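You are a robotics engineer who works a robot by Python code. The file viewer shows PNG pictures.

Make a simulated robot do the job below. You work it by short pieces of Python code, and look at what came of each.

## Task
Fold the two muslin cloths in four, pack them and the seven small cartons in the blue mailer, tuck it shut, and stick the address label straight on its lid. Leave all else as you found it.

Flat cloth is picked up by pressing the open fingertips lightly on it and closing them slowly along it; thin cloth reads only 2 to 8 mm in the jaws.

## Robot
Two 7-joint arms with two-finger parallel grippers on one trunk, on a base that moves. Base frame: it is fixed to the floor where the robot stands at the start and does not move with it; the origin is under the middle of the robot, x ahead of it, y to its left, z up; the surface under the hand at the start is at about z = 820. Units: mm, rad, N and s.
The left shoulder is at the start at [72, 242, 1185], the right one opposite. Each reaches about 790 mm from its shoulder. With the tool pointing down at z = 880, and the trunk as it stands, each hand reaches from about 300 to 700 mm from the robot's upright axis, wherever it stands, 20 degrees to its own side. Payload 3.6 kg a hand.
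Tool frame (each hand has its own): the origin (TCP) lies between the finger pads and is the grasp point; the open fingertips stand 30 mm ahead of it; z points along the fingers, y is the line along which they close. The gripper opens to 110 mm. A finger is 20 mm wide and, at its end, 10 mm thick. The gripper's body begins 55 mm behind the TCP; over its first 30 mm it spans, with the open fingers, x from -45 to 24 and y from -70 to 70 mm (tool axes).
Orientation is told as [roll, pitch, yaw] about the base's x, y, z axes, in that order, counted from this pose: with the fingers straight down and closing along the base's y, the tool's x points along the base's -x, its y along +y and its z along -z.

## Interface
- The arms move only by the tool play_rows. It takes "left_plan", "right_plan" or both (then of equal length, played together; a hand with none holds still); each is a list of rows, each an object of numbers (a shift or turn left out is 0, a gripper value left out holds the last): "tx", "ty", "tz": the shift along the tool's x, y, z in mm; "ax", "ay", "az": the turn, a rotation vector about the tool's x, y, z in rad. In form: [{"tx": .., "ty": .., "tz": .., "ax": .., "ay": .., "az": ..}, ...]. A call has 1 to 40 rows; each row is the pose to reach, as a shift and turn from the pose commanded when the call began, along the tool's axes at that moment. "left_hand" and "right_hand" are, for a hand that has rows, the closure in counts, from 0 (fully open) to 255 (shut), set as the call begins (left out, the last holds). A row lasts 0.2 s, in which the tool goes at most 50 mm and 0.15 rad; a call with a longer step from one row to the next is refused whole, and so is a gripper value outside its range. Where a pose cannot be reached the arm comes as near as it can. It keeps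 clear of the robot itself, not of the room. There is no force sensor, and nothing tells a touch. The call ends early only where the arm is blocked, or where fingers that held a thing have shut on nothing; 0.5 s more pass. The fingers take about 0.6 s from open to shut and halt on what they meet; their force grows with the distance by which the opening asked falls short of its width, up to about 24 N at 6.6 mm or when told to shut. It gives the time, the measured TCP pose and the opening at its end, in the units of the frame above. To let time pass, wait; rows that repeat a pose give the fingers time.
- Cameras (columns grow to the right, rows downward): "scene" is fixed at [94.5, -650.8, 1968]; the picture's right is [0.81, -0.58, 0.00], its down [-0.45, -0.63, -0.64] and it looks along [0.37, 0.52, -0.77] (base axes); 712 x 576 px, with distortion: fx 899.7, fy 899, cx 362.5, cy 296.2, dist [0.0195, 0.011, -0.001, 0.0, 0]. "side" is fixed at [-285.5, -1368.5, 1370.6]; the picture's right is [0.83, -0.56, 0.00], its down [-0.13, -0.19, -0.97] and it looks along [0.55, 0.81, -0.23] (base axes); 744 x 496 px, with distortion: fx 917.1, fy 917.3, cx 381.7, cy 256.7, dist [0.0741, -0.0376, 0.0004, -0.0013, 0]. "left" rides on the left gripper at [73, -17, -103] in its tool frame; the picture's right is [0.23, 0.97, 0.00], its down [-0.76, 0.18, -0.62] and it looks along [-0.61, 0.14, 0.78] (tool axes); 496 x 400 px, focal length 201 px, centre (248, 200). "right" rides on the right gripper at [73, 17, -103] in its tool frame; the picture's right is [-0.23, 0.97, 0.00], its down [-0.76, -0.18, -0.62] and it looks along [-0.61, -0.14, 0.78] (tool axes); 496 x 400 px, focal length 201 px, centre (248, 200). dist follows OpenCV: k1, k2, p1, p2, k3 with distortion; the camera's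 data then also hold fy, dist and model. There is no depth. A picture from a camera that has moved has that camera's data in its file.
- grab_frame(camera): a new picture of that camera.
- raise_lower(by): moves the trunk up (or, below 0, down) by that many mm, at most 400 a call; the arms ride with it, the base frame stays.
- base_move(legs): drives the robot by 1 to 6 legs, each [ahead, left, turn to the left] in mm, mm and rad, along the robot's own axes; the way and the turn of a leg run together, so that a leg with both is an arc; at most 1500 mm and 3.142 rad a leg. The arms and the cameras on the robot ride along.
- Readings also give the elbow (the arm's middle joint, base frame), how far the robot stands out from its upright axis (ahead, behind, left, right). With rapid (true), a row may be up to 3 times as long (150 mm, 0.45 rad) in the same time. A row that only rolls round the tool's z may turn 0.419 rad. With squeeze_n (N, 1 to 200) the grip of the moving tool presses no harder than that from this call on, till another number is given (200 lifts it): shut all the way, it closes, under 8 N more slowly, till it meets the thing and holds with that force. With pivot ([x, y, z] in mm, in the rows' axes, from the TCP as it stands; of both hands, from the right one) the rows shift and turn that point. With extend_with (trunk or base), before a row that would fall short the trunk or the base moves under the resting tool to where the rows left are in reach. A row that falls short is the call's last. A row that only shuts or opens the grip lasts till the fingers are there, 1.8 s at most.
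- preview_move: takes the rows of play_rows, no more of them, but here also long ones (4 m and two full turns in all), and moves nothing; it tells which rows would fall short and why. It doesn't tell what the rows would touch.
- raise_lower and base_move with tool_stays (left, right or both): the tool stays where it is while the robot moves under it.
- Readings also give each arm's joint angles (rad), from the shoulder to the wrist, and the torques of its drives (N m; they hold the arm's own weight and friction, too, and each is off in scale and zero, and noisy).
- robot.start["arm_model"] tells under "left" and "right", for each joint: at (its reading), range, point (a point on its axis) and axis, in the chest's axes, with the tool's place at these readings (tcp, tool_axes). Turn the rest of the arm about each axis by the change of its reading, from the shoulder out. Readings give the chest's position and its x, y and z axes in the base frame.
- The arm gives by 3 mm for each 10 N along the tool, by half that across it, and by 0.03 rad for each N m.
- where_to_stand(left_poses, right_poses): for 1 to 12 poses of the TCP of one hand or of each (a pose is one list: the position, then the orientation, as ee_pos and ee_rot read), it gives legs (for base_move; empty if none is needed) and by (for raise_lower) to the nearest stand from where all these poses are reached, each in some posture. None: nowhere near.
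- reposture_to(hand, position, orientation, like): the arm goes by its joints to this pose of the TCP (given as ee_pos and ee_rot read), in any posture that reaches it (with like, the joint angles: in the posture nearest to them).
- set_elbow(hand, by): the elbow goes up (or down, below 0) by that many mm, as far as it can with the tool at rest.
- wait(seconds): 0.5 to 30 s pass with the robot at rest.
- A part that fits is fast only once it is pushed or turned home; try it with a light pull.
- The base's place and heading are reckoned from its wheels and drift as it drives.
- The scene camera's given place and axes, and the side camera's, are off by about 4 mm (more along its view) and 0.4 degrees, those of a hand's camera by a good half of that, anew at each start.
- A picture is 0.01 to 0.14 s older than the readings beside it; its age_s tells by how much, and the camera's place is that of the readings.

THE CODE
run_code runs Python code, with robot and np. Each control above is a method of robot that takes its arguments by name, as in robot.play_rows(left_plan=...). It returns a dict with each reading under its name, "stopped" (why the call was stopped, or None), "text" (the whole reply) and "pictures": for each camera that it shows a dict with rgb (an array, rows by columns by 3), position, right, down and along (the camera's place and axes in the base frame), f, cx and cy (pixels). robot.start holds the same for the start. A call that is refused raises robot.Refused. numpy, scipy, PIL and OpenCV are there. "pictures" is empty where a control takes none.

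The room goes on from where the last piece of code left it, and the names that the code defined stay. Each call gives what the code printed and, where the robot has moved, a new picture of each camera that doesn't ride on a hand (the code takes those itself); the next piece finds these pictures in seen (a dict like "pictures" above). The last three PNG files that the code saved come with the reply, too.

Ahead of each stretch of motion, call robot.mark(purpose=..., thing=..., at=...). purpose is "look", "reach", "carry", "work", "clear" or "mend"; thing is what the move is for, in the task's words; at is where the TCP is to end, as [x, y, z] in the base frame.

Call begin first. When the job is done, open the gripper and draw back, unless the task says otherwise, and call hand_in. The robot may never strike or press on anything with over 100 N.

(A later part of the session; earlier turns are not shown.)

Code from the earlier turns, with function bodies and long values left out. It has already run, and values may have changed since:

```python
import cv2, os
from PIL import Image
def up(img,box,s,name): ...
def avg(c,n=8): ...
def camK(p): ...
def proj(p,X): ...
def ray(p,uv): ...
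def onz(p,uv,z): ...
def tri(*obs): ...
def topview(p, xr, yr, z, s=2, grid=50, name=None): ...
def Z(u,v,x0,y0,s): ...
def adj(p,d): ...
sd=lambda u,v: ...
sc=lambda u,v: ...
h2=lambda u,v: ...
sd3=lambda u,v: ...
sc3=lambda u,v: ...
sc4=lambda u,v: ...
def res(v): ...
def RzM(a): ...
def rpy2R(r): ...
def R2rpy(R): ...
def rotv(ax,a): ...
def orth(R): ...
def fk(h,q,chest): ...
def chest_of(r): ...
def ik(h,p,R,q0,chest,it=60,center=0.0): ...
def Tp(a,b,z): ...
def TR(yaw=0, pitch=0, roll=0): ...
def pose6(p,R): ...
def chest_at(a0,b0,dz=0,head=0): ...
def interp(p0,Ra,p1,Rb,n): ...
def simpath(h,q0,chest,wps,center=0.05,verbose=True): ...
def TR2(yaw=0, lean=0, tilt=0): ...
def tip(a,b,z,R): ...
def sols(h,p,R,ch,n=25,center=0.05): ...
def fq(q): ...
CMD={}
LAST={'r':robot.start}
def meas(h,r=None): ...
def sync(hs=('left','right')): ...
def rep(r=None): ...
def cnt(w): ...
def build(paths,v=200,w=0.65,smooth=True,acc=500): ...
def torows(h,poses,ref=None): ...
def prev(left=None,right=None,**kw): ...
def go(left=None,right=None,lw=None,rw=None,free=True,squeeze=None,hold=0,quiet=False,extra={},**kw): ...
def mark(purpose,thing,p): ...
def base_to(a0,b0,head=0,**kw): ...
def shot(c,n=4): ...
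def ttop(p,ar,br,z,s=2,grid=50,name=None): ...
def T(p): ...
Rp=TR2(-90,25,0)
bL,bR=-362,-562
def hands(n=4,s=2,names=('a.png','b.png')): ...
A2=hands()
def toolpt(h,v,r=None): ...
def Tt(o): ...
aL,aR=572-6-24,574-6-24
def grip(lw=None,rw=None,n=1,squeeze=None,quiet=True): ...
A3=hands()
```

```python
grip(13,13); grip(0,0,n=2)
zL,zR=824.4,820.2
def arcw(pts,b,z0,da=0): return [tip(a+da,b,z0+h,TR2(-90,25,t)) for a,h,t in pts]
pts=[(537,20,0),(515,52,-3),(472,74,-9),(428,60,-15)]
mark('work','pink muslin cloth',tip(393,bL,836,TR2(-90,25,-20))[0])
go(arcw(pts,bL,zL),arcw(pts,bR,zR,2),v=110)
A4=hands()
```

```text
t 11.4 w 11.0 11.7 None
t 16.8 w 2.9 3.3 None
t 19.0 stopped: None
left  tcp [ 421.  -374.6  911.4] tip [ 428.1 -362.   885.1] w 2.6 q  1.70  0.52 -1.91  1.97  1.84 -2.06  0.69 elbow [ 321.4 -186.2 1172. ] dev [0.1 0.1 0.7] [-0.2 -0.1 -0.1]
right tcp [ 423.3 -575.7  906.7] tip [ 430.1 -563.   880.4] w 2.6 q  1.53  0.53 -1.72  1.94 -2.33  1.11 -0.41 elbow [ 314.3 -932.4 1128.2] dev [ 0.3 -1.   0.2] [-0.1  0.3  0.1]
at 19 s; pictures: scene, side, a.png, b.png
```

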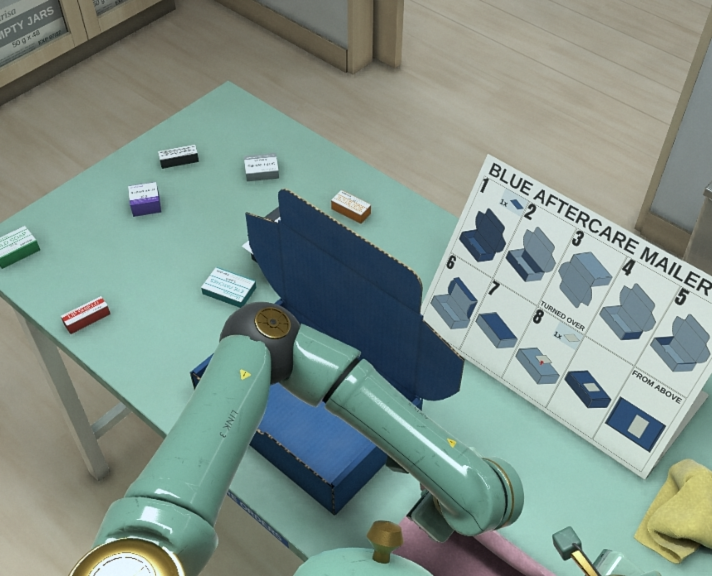

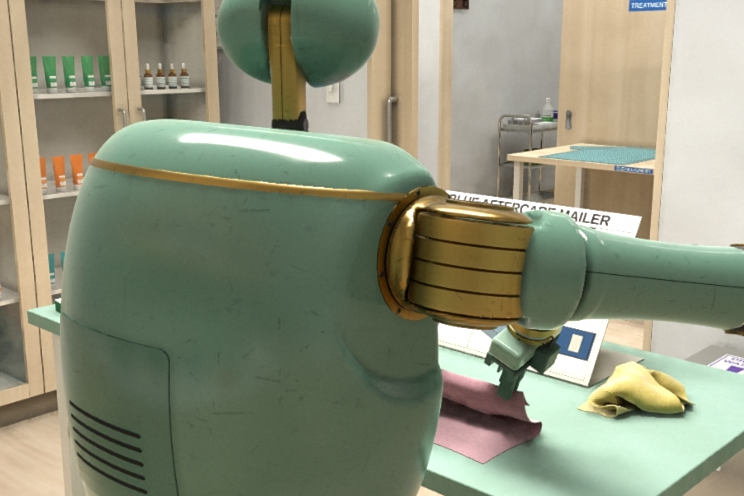

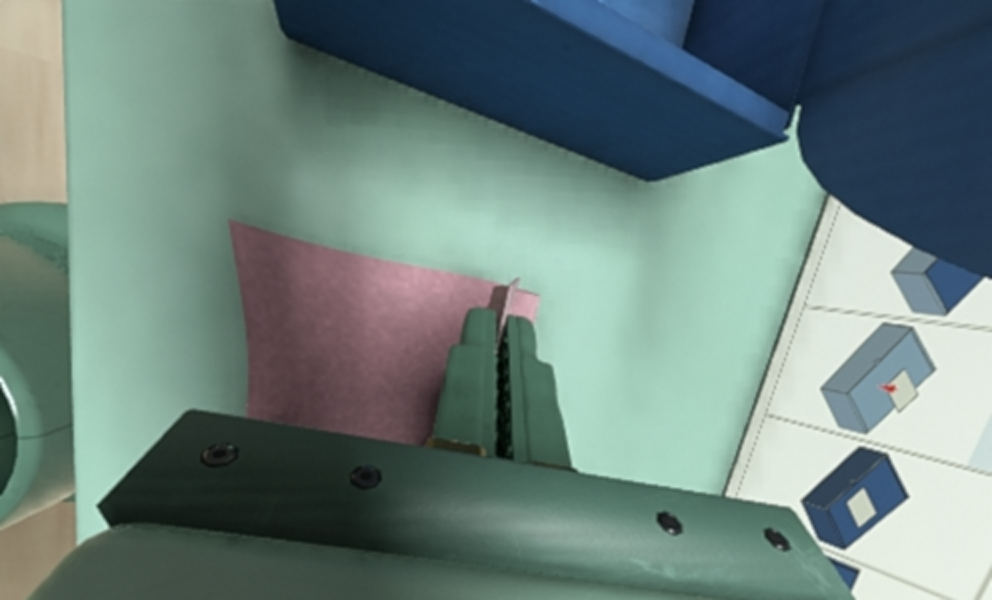

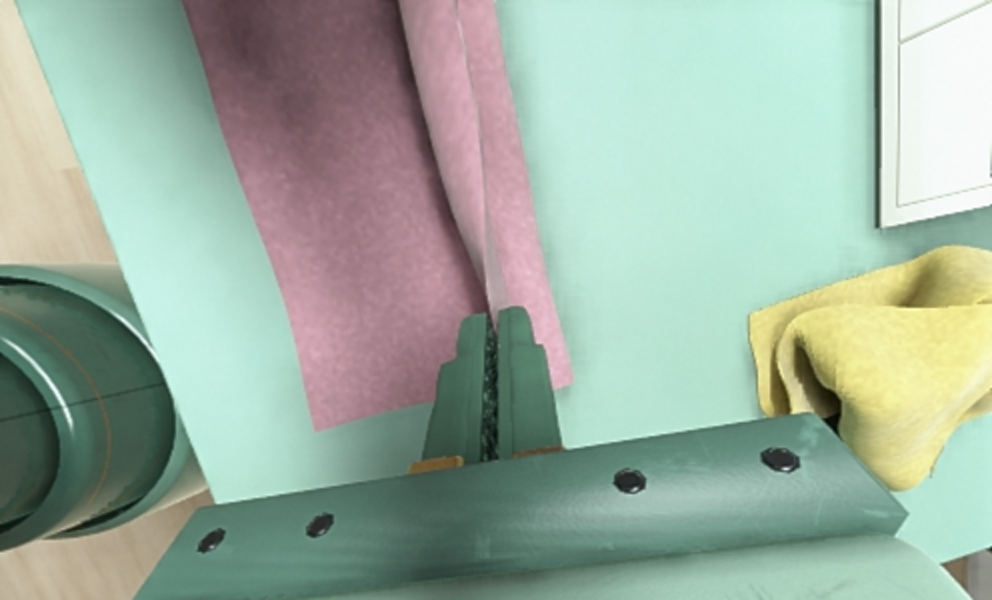

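```python
print(T(onz(A4['left'],h2(229,218),819.5)),T(onz(A4['right'],h2(315,432),816)),T(onz(A4['right'],h2(235,160),816)))
A4['side']=shot('side')
up(A4['side']['rgb'],(410,330,580,480),7,'a.png');
up(A4['left']['rgb'],(200,110,300,210),8,'b.png');
```

```text
[ 327.6 -339.1  819.5] [ 335.3 -596.1  816. ] [ 338.5 -465.5  816. ]
at 19 s; pictures: a.png, b.png
```

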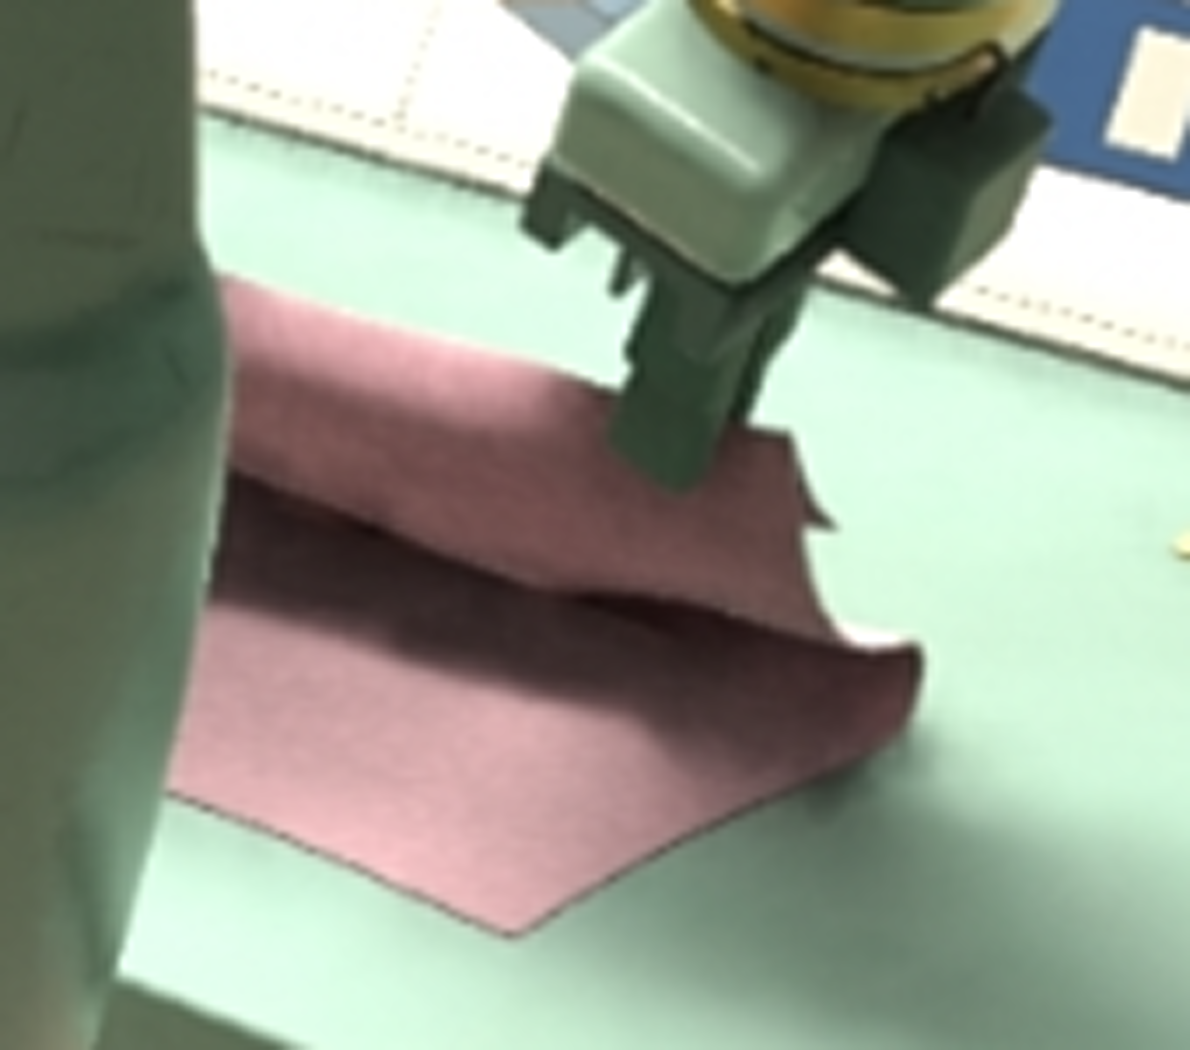

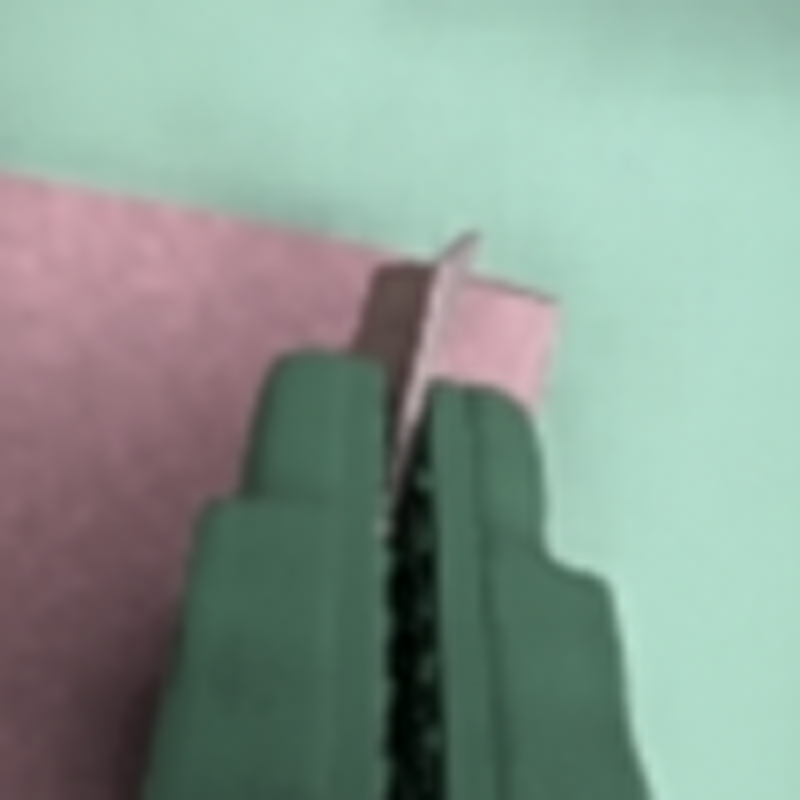

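```python
Re=TR2(-90,25,-20)
Lw=[tip(400,bL-1,zL+38,TR2(-90,25,-18)),tip(379,bL-2,zL+17,Re)]
Rw=[tip(405,bR,zR+38,TR2(-90,25,-18)),tip(386,bR,zR+17,Re)]
if prev(Lw,Rw):
    go(Lw,Rw,v=80)
    grip(36,36)
    A5=hands()
    A5['side']=shot('side'); up(A5['side']['rgb'],(410,330,580,480),7,'c.png');
```

```text
rows 4 | every row is in reach
t 20.8 stopped: None
left  tcp [ 369.6 -377.1  866.8] tip [ 378.9 -364.5  841.2] w 2.6 q  1.63  0.49 -2.04  2.12  1.67 -2.07  0.96 elbow [ 321.9 -192.2 1145.9] dev [-0.1 -0.4 -0.1] [-0.   0.1 -0. ]
right tcp [ 376.2 -574.1  862.3] tip [ 385.5 -561.4  836.8] w 2.6 q  1.40  0.54 -1.80  2.08 -2.72  1.13 -0.18 elbow [ 302.2 -936.  1092. ] dev [-0.5  0.5 -0.4] [ 0.  -0.   0.2]
t 21.9 w 35.6 35.6 None
at 22 s; pictures: scene, side, a.png, b.png, c.png
```

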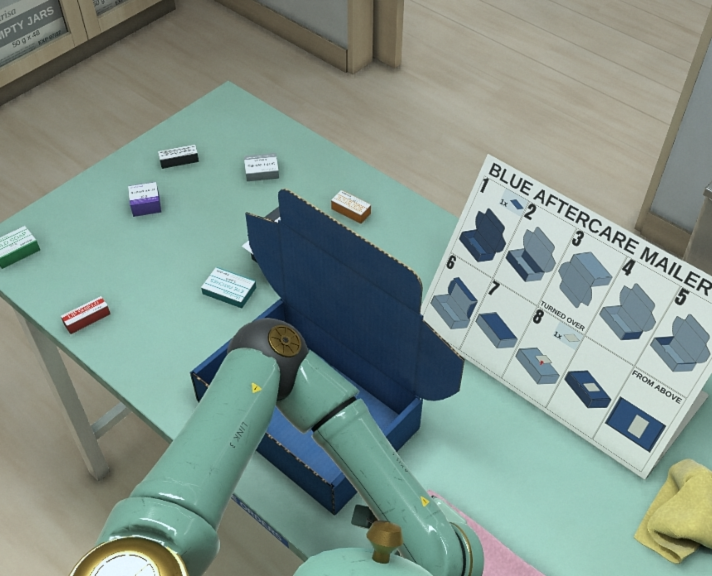

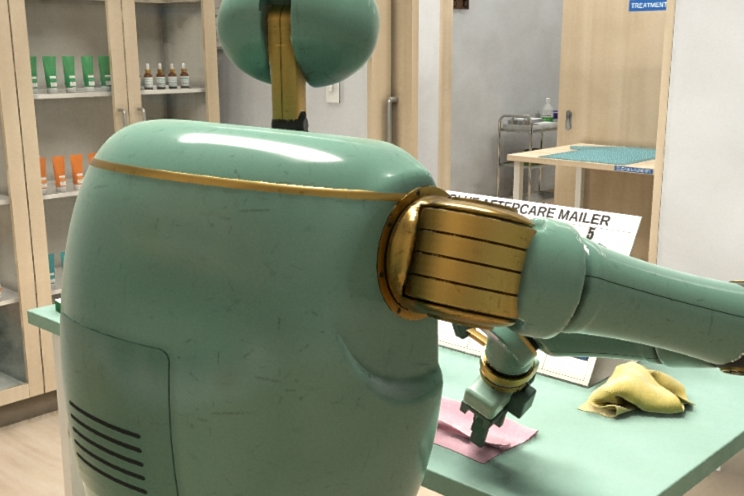

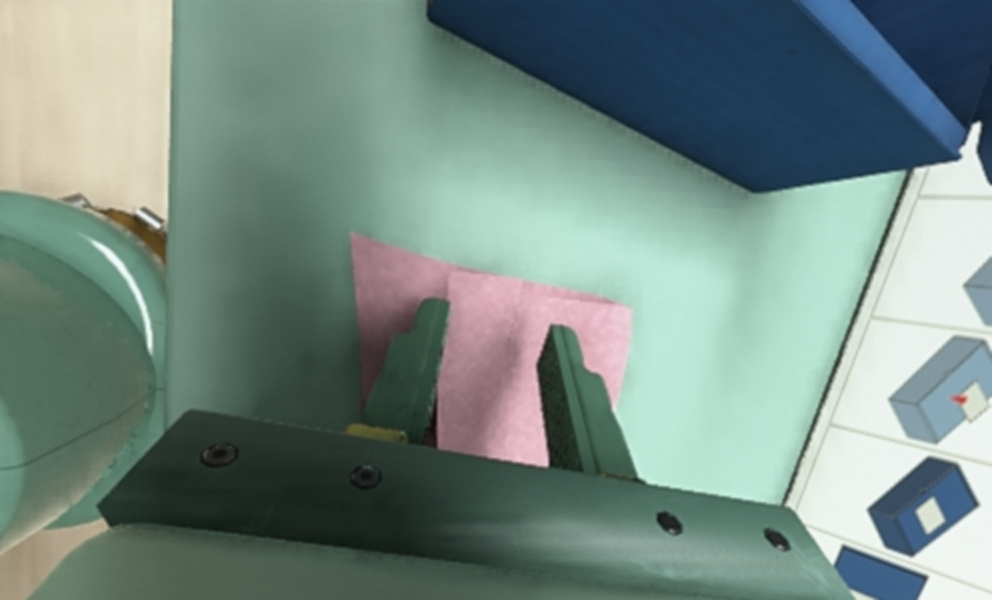

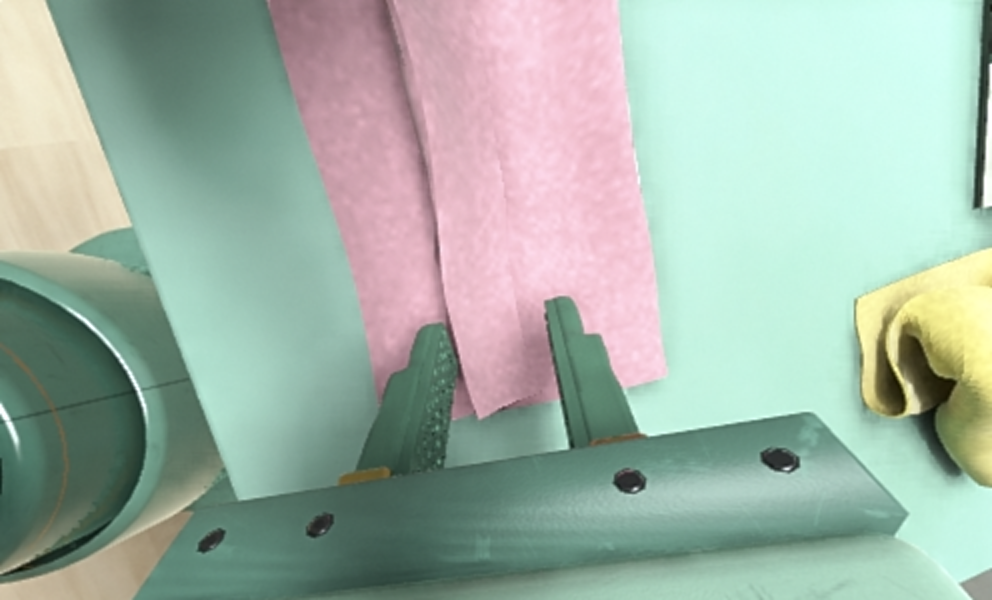

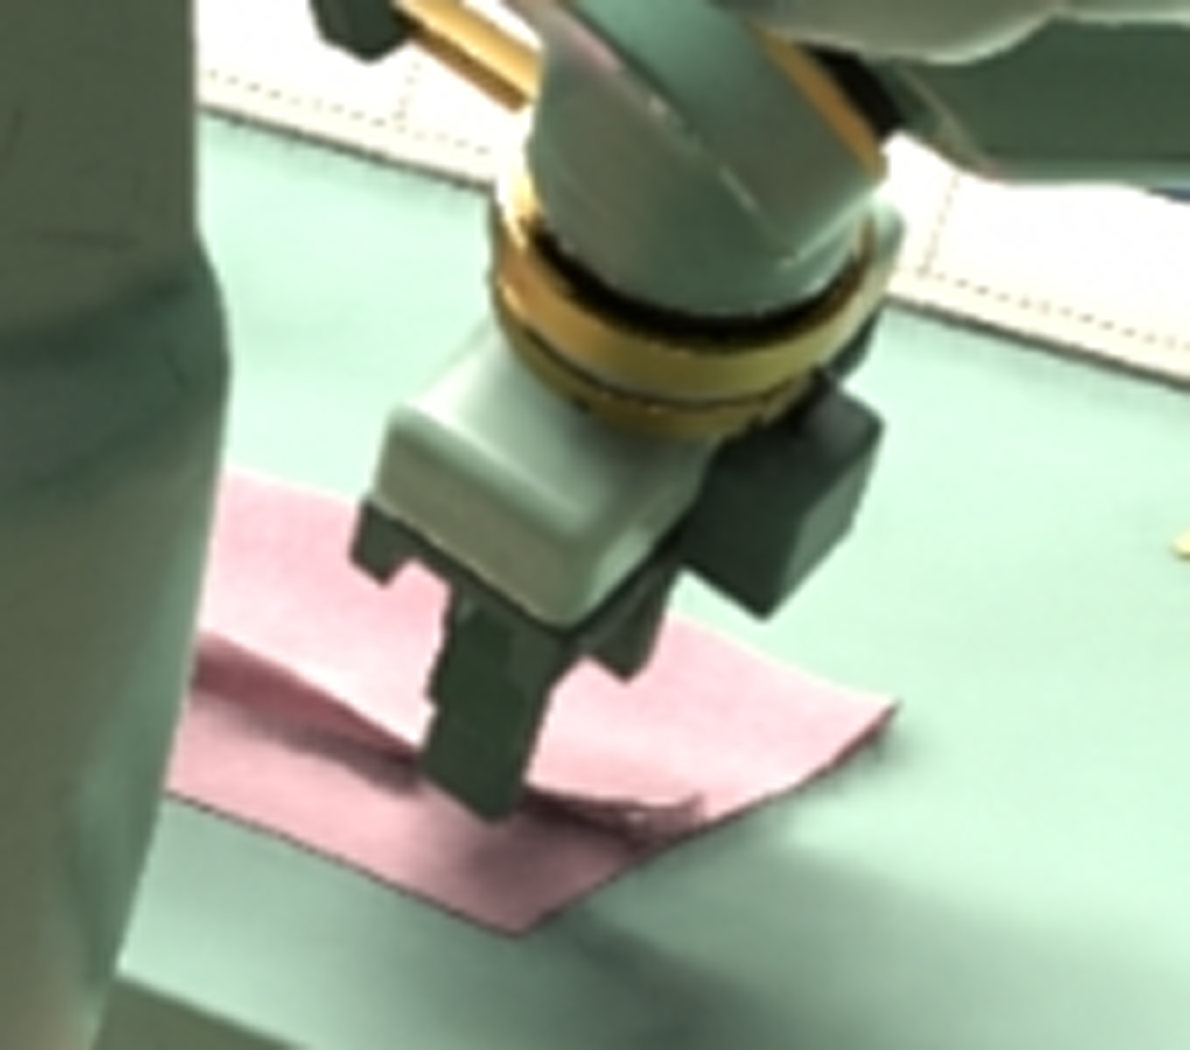

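```python
A5=hands(n=10)
def enh(im):
    lab=cv2.cvtColor(im,cv2.COLOR_RGB2LAB); lab[...,0]=cv2.createCLAHE(3,(3,3)).apply(lab[...,0]); return cv2.cvtColor(lab,cv2.COLOR_LAB2RGB)
def upe(img,box,s,name):
    im=enh(up(img,box,s,name)); Image.fromarray(im).save(name); return im
upe(A5['left']['rgb'],(165,105,325,245),7,'a.png');
upe(A5['right']['rgb'],(120,0,350,230),5,'b.png');
i1=ttop(A5['left'],(300,500),(-440,-300),824,s=4); i2=ttop(A5['right'],(300,500),(-630,-420),820,s=4)
Image.fromarray(np.hstack([i1,i2])).save('c.png')
```

```text
at 22 s; pictures: a.png, b.png, c.png
```

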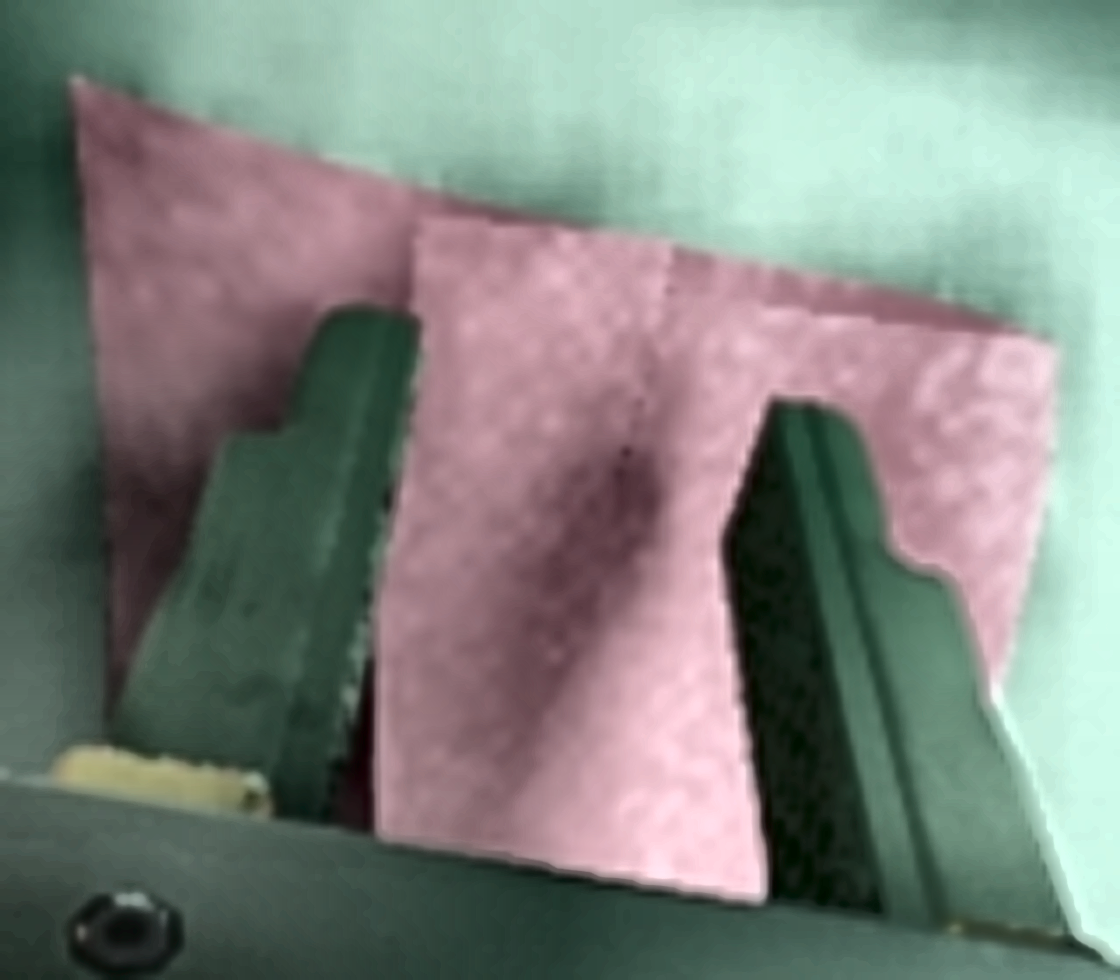

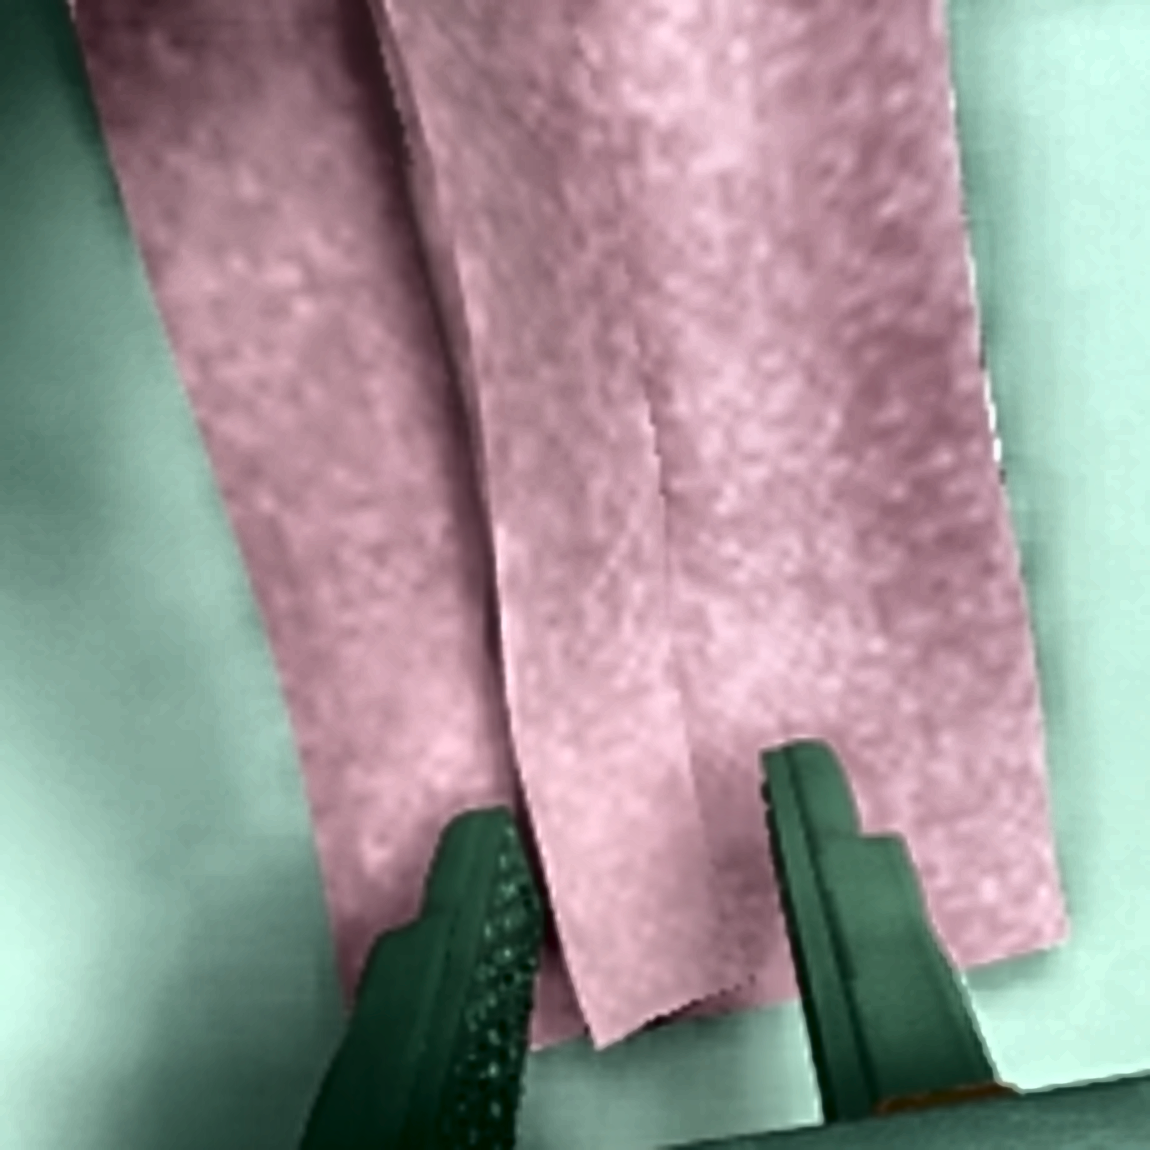

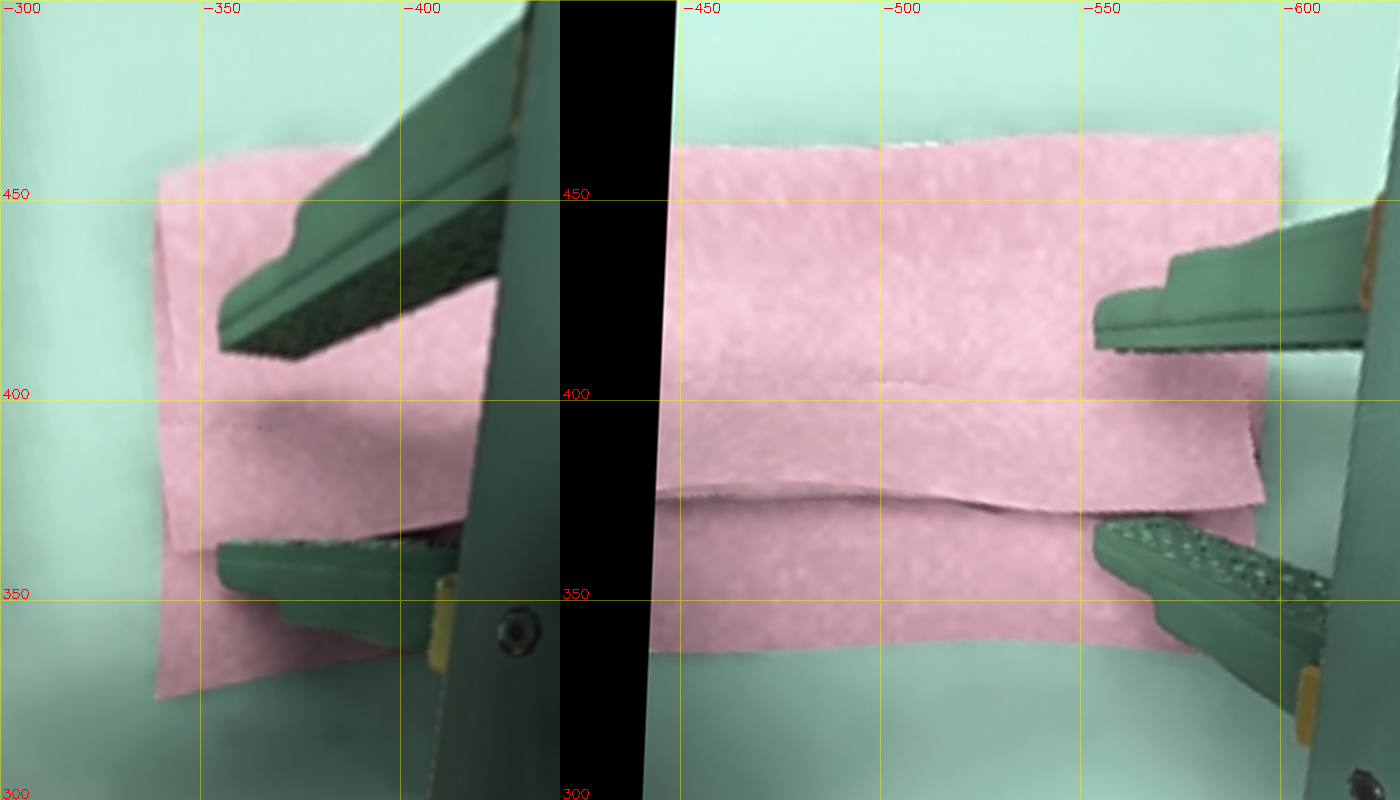

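```python
def subcorner(p,uv,win=4):
    g=p['rgb'].astype(np.float32); g=g[...,0]-g[...,1]
    c=np.array([[uv]],np.float32); cv2.cornerSubPix(g,c,(win,win),(-1,-1),(3,40,.01)); return c[0,0]
u4=subcorner(A4['left'],h2(229,218)); u5=subcorner(A5['left'],h2(351,231)); print(u4,u5)
print(Tt(tri((A4['left'],u4),(A5['left'],u5))))
b4=h2(653,182); b5=h2(756,192); b2=h2(566,106); b3=h2(510,49)
print(Tt(tri((A4['left'],b4),(A5['left'],b5))),Tt(tri((A2['left'],b2),(A3['left'],b3))))
c2=h2(861,227);c3=h2(875,233);c4=h2(880,228)
print(Tt(tri((A2['right'],c2),(A3['right'],c3))),Tt(tri((A2['right'],c2),(A4['right'],c4))),Tt(tri((A4['right'],h2(749,314)),(A5['right'],h2(855,298)))))
for z in [813,816,819]: print(z,T(onz(A4['right'],h2(749,314),z)),T(onz(A5['right'],h2(855,298),z)),T(onz(A2['right'],h2(660,343),z)))
```

```text
[113.6 109.3] [174.6 115.5]
(array([ 326.1, -338.6,  815.1]), array([0.8, 0.8]))
(array([ 531.7, -263.1,  813.4]), array([0.9, 0.9])) (array([ 528.2, -267.1,  816.5]), array([0.8, 0.8]))
(array([ 663. , -555.4,  832.3]), array([0., 0.])) (array([ 672.2, -554.9,  819.3]), array([0.3, 0.3])) (array([ 588.3, -586.7,  815.6]), array([0.3, 0.3]))
813 [ 590.5 -587.5  813. ] [ 592. -587.  813.] [ 589.1 -588.   813. ]
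816 [ 588. -587.  816.] [ 587.8 -586.4  816. ] [ 588.3 -587.5  816. ]
819 [ 585.5 -586.5  819. ] [ 583.5 -585.8  819. ] [ 587.5 -587.   819. ]
at 22 s; pictures: none, as the robot has not moved
```

```python
def at(a,b,z,R,v): return (Tp(a,b,z)-R@np.array(v,float),R)
Rs=TR2(-90,25,7); ff=(0,18,30)
mark('mend','pink muslin cloth',at(335,bL,zL+3,Rs,ff)[0])
Lw=[at(402,bL-2,zL+14,TR2(-90,25,2),ff),at(400,bL-2,zL+2.8,Rs,ff),at(362,bL-2,zL+2.8,Rs,ff)]
Rw=[at(408,bR,zR+14,TR2(-90,25,2),ff),at(406,bR,zR+3.3,Rs,ff),at(370,bR,zR+3.3,Rs,ff)]
go(Lw,Rw,v=[120,60,50],free=False)
def look2(ar=(300,500),bl=(-440,-300),br=(-630,-420),zl=822,zr=819):
    A={c:shot(c,8) for c in ['left','right','side']}
    i1=upe(A['left']['rgb'],(140,90,340,240),4,'a.png'); i2=upe(A['right']['rgb'],(130,80,330,230),4,'a.png')
    Image.fromarray(np.hstack([i1,i2])).save('a.png')
    i1=ttop(A['left'],ar,bl,zl,s=4); i2=ttop(A['right'],ar,br,zr,s=4)
    Image.fromarray(np.hstack([i1,i2])).save('b.png')
    up(A['side']['rgb'],(410,370,580,480),6,'c.png'); return A
A6=look2()
```

```text
t 24.1 stopped: None
left  tcp [ 347.  -376.1  856.5] tip [ 343.7 -363.4  829.5] w 35.9 q  1.59  0.49 -1.95  1.92  2.06 -2.02  0.56 elbow [ 320.7 -192.9 1139. ] dev [-0.5  0.6  0.1] [ 0. -0.  0.]
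right tcp [ 355.9 -575.4  852.6] tip [ 352.6 -562.7  825.6] w 35.9 q  1.41  0.52 -1.73  1.87 -2.02  1.12 -0.52 elbow [ 307.  -927.9 1093.9] dev [ 0.4 -0.7 -0.1] [ 0.  -0.1 -0. ]
at 24 s; pictures: scene, side, a.png, b.png, c.png
```

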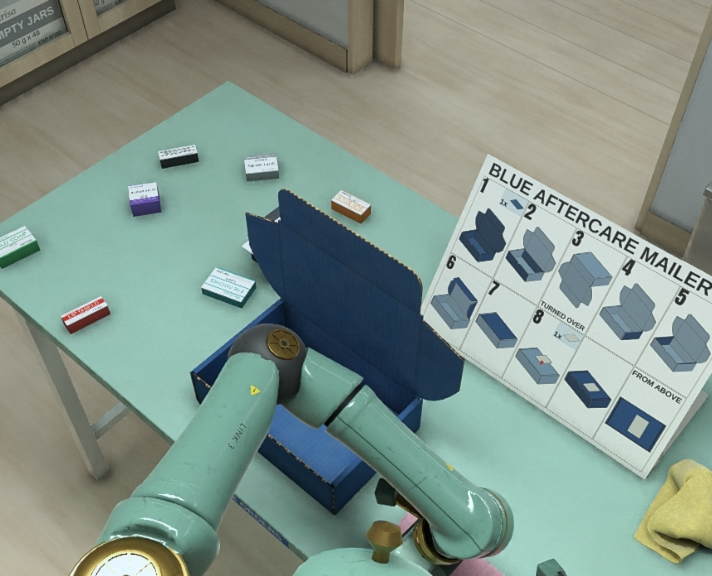

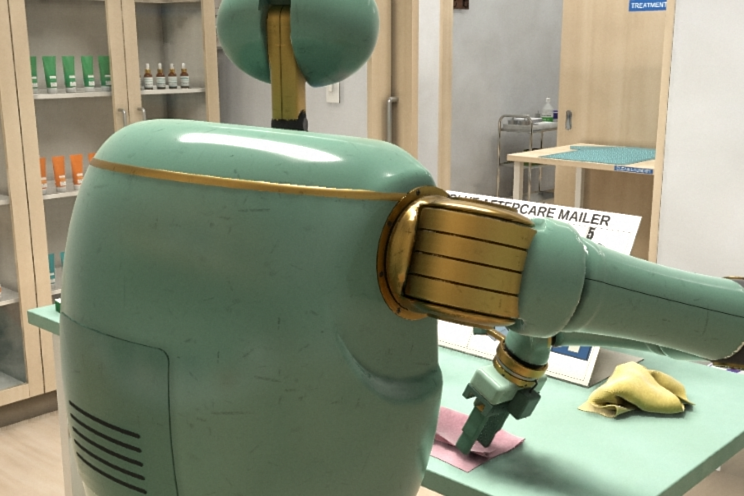

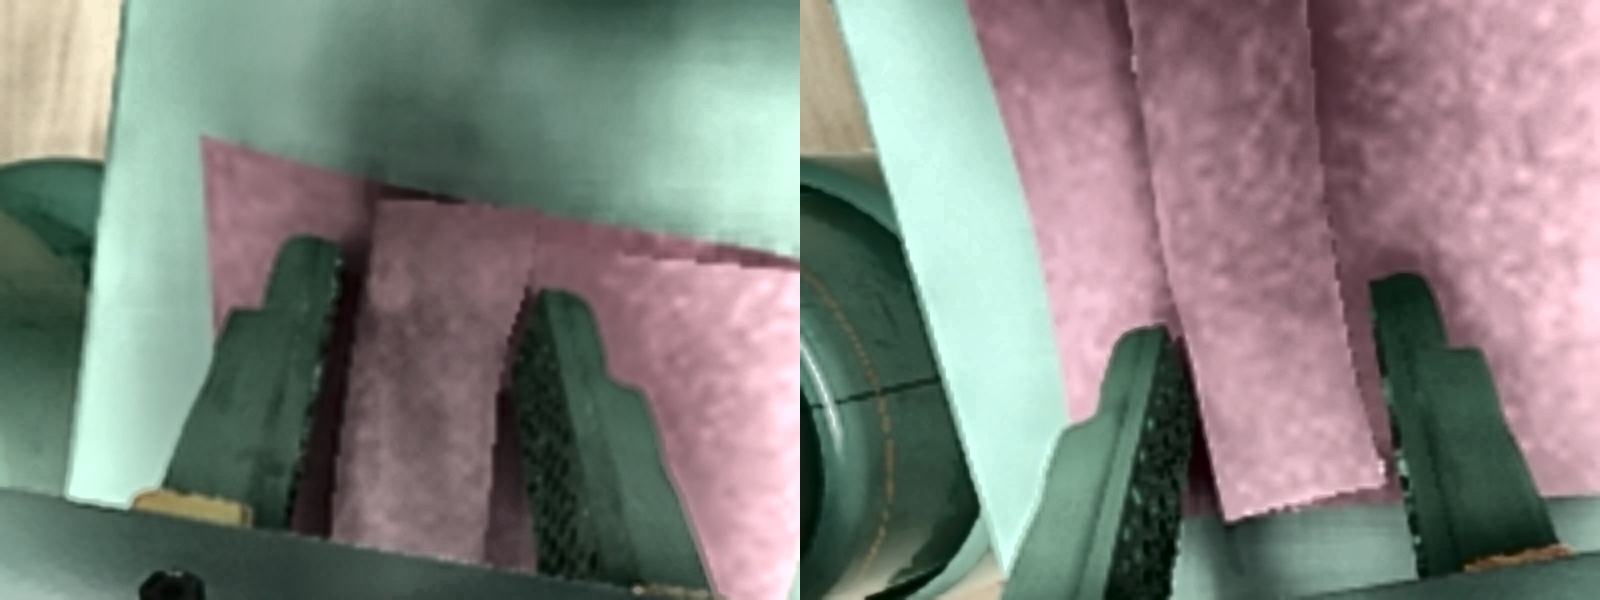

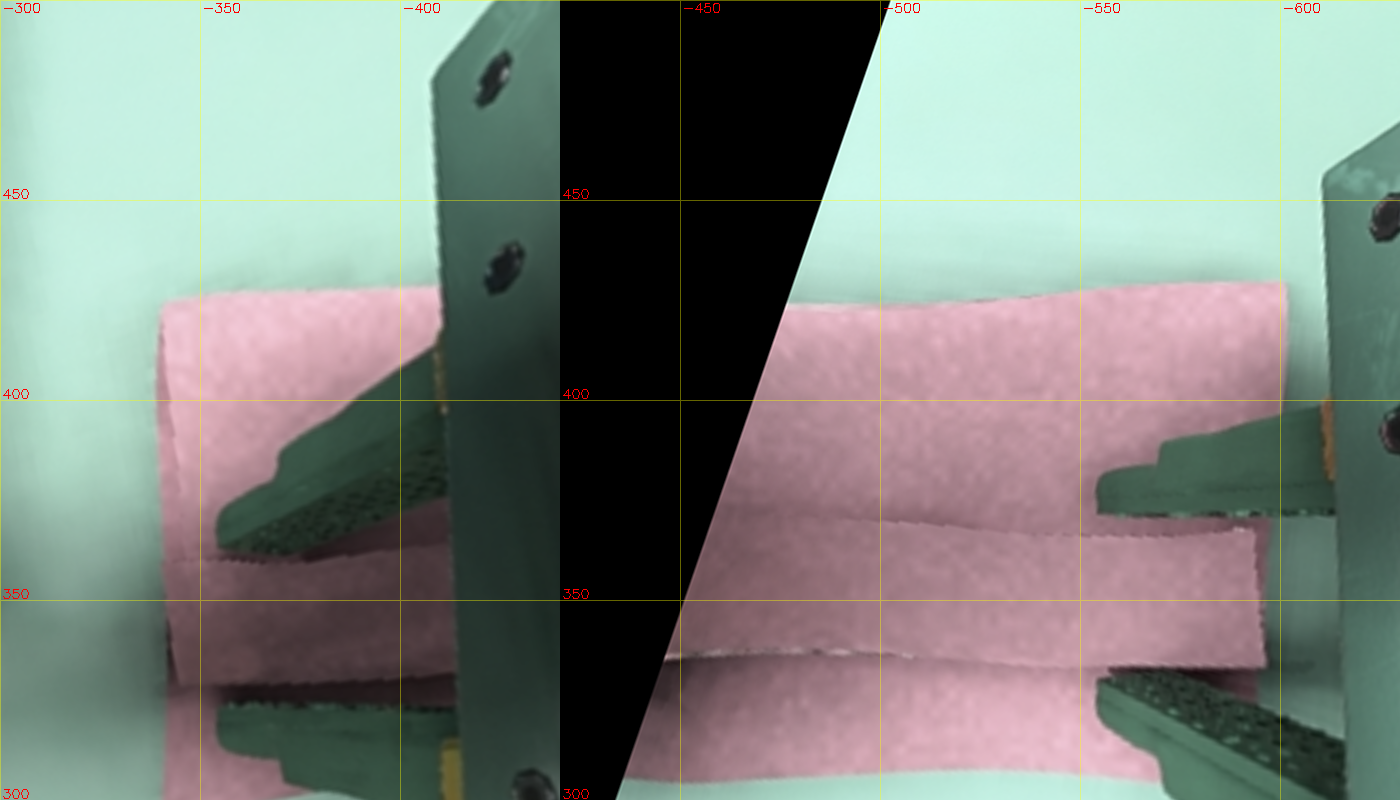

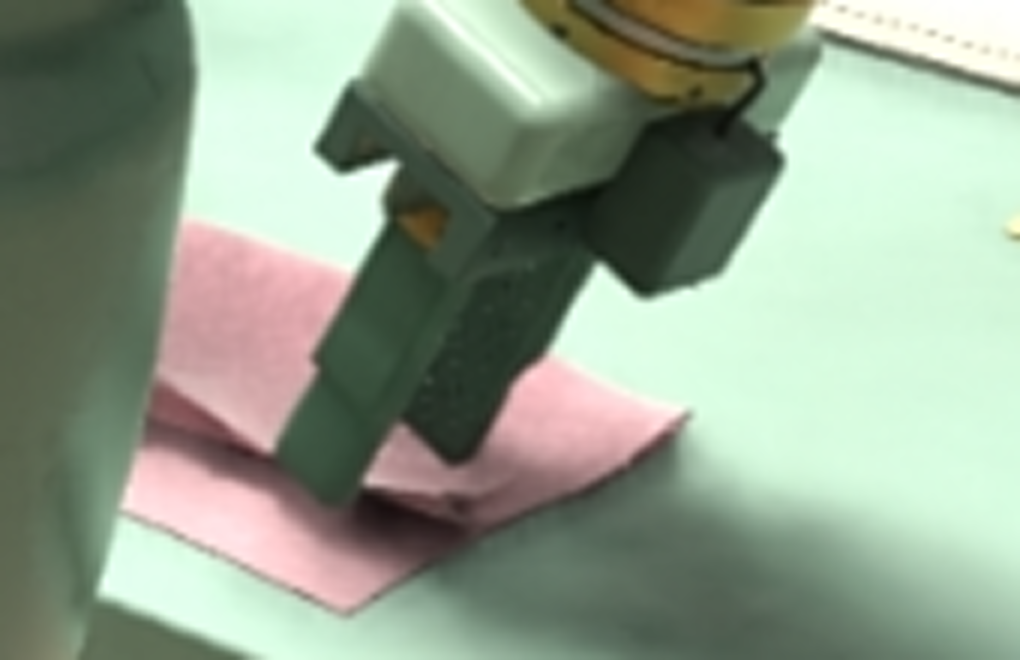

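```python
def flipw(Aa,b,z0,pts): return [at(Aa+da,b,z0+h,TR2(-90,25,t),ff) for da,h,t in pts]
pts=[(26,4.3,8),(22,8,12),(17,15,15),(9,22,15)]
go(flipw(330,bL-2,zL-.5,pts),flipw(335,bR,zR,pts),v=25,free=False)
A7=look2(ar=(270,470))
```

```text
t 26.1 stopped: None
left  tcp [ 328.7 -376.1  876.6] tip [ 321.8 -363.4  850.3] w 35.6 q  1.64  0.49 -1.96  1.93  2.24 -2.05  0.52 elbow [ 322.7 -193.6 1153.8] dev [ 0.1  0.6 -0.2] [ 0.1 -0.2  0. ]
right tcp [ 334.2 -575.4  872.2] tip [ 327.4 -562.8  845.9] w 35.6 q  1.42  0.52 -1.70  1.90 -1.89  1.19 -0.55 elbow [ 306.7 -929.9 1098.1] dev [ 0.6 -0.8 -0.9] [-0.1 -0.3 -0.2]
at 26 s; pictures: scene, side, a.png, b.png, c.png
```

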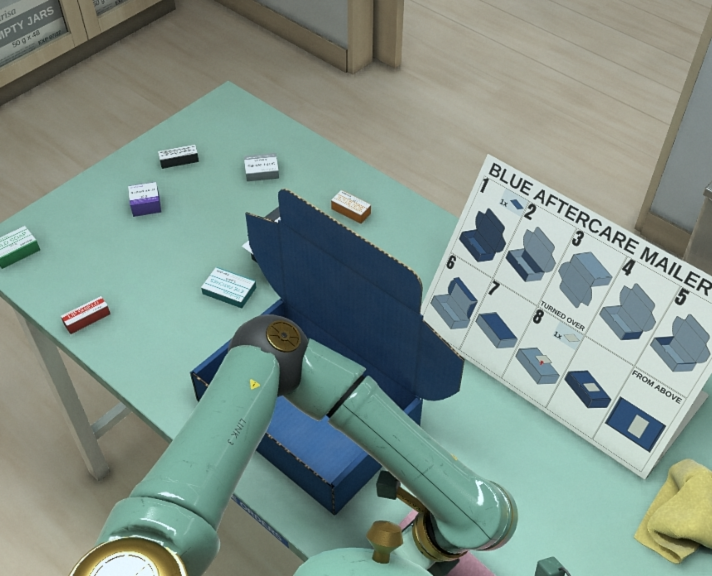

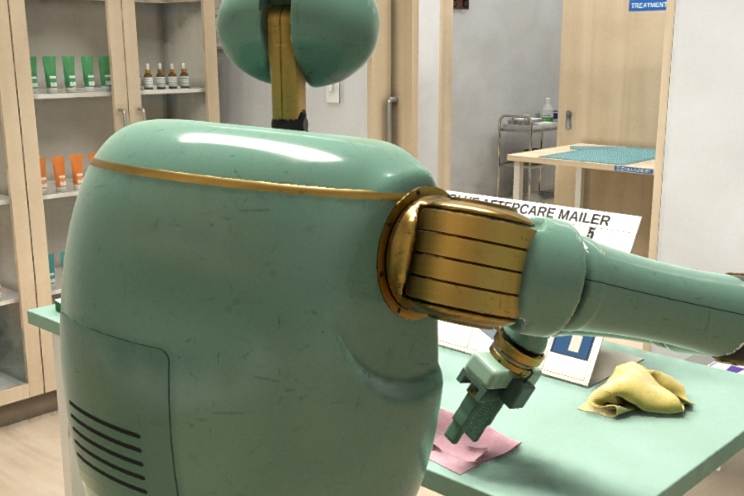

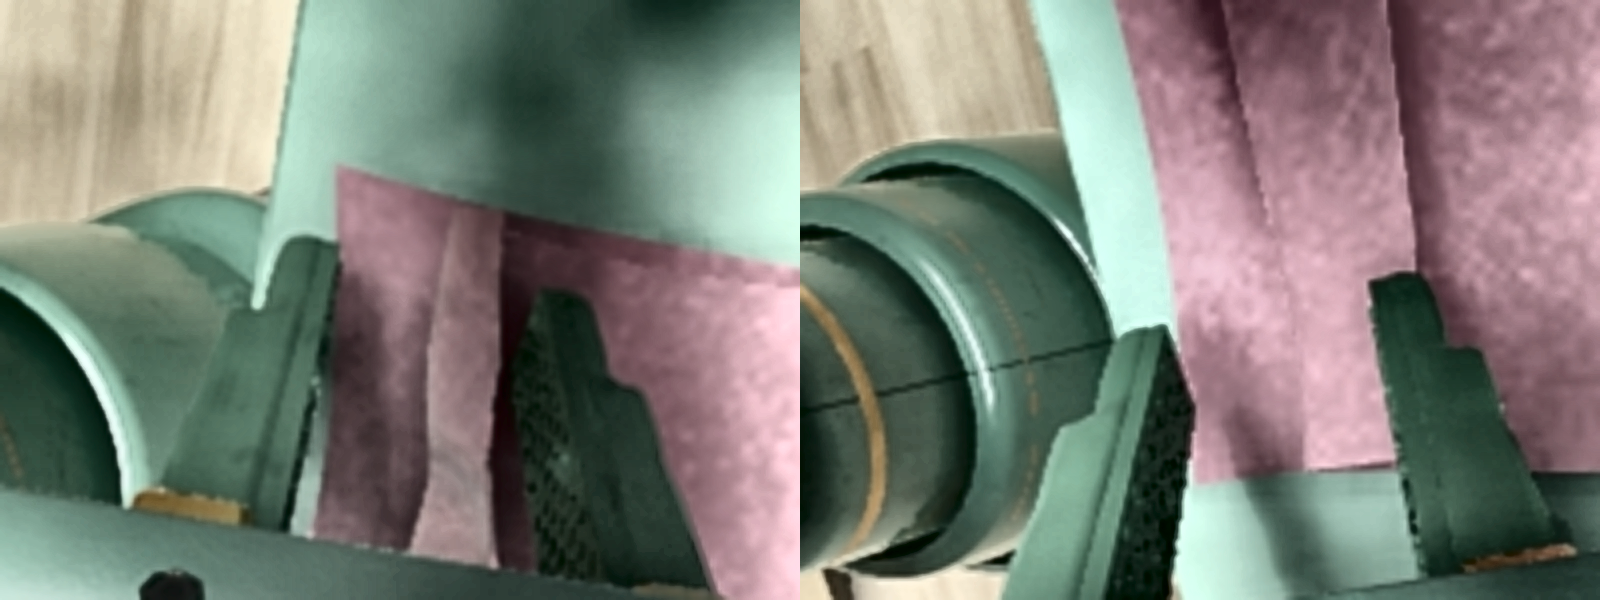

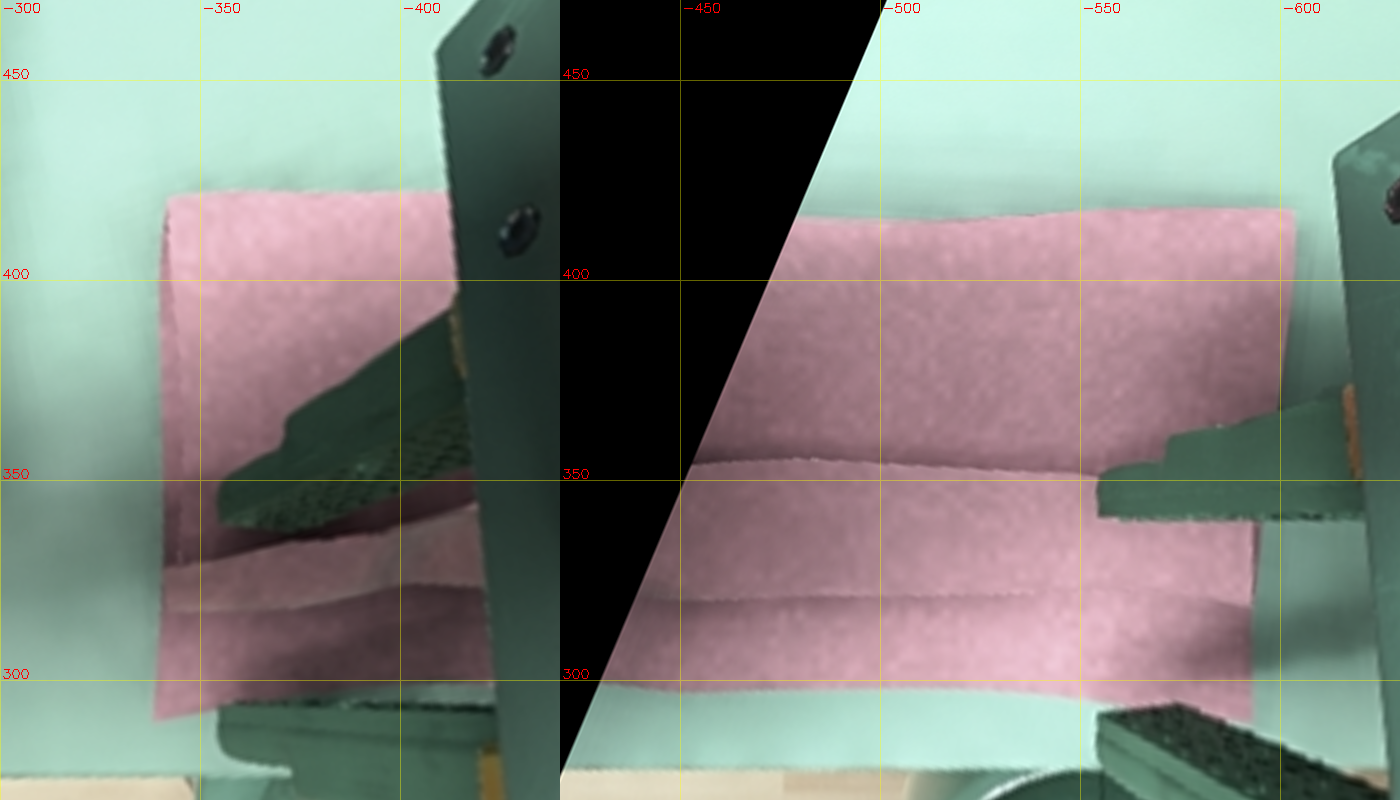

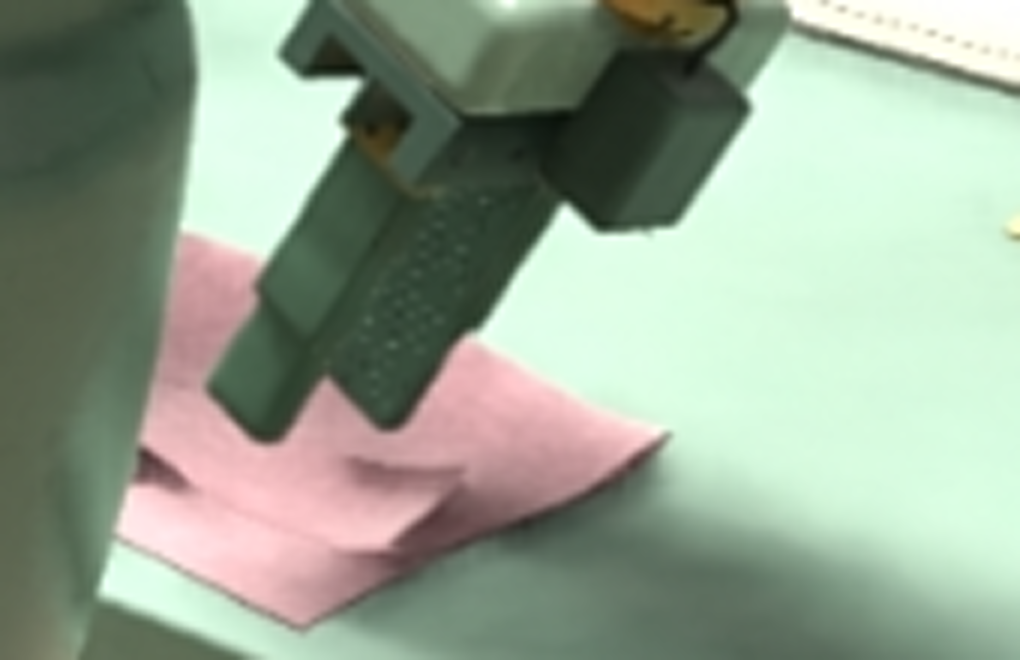

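```python
pl=[(338,20,15),(336,14,15),(332,12,15),(325,13,15),(315,14,15),(304,13,15),(294,12,15)]
pr=[(359,19,15),(359,7,15),(346,7,15),(335,12,15),(321,15,15),(308,13,15),(297,12,15)]
go(flipw(0,bL-2,zL-.5,pl),flipw(0,bR,zR,pr),v=[60,50,30,30,35,35,35],free=False)
A8=look2(ar=(260,460))
```

```text
t 29.4 stopped: None
left  tcp [ 283.3 -375.8  866.6] tip [ 276.4 -363.   840.3] w 35.6 q  1.61  0.50 -1.99  2.07  2.19 -2.02  0.65 elbow [ 319.6 -188.8 1142.9] dev [-0.3  0.9 -0.2] [ 0.1 -0.2  0. ]
right tcp [ 286.4 -575.3  862.3] tip [ 279.6 -562.6  836. ] w 35.6 q  1.40  0.55 -1.76  2.05 -2.01  1.13 -0.36 elbow [ 302.  -936.8 1090.9] dev [-0.2 -0.6 -0.8] [-0.1 -0.3 -0.2]
at 29 s; pictures: scene, side, a.png, b.png, c.png
```

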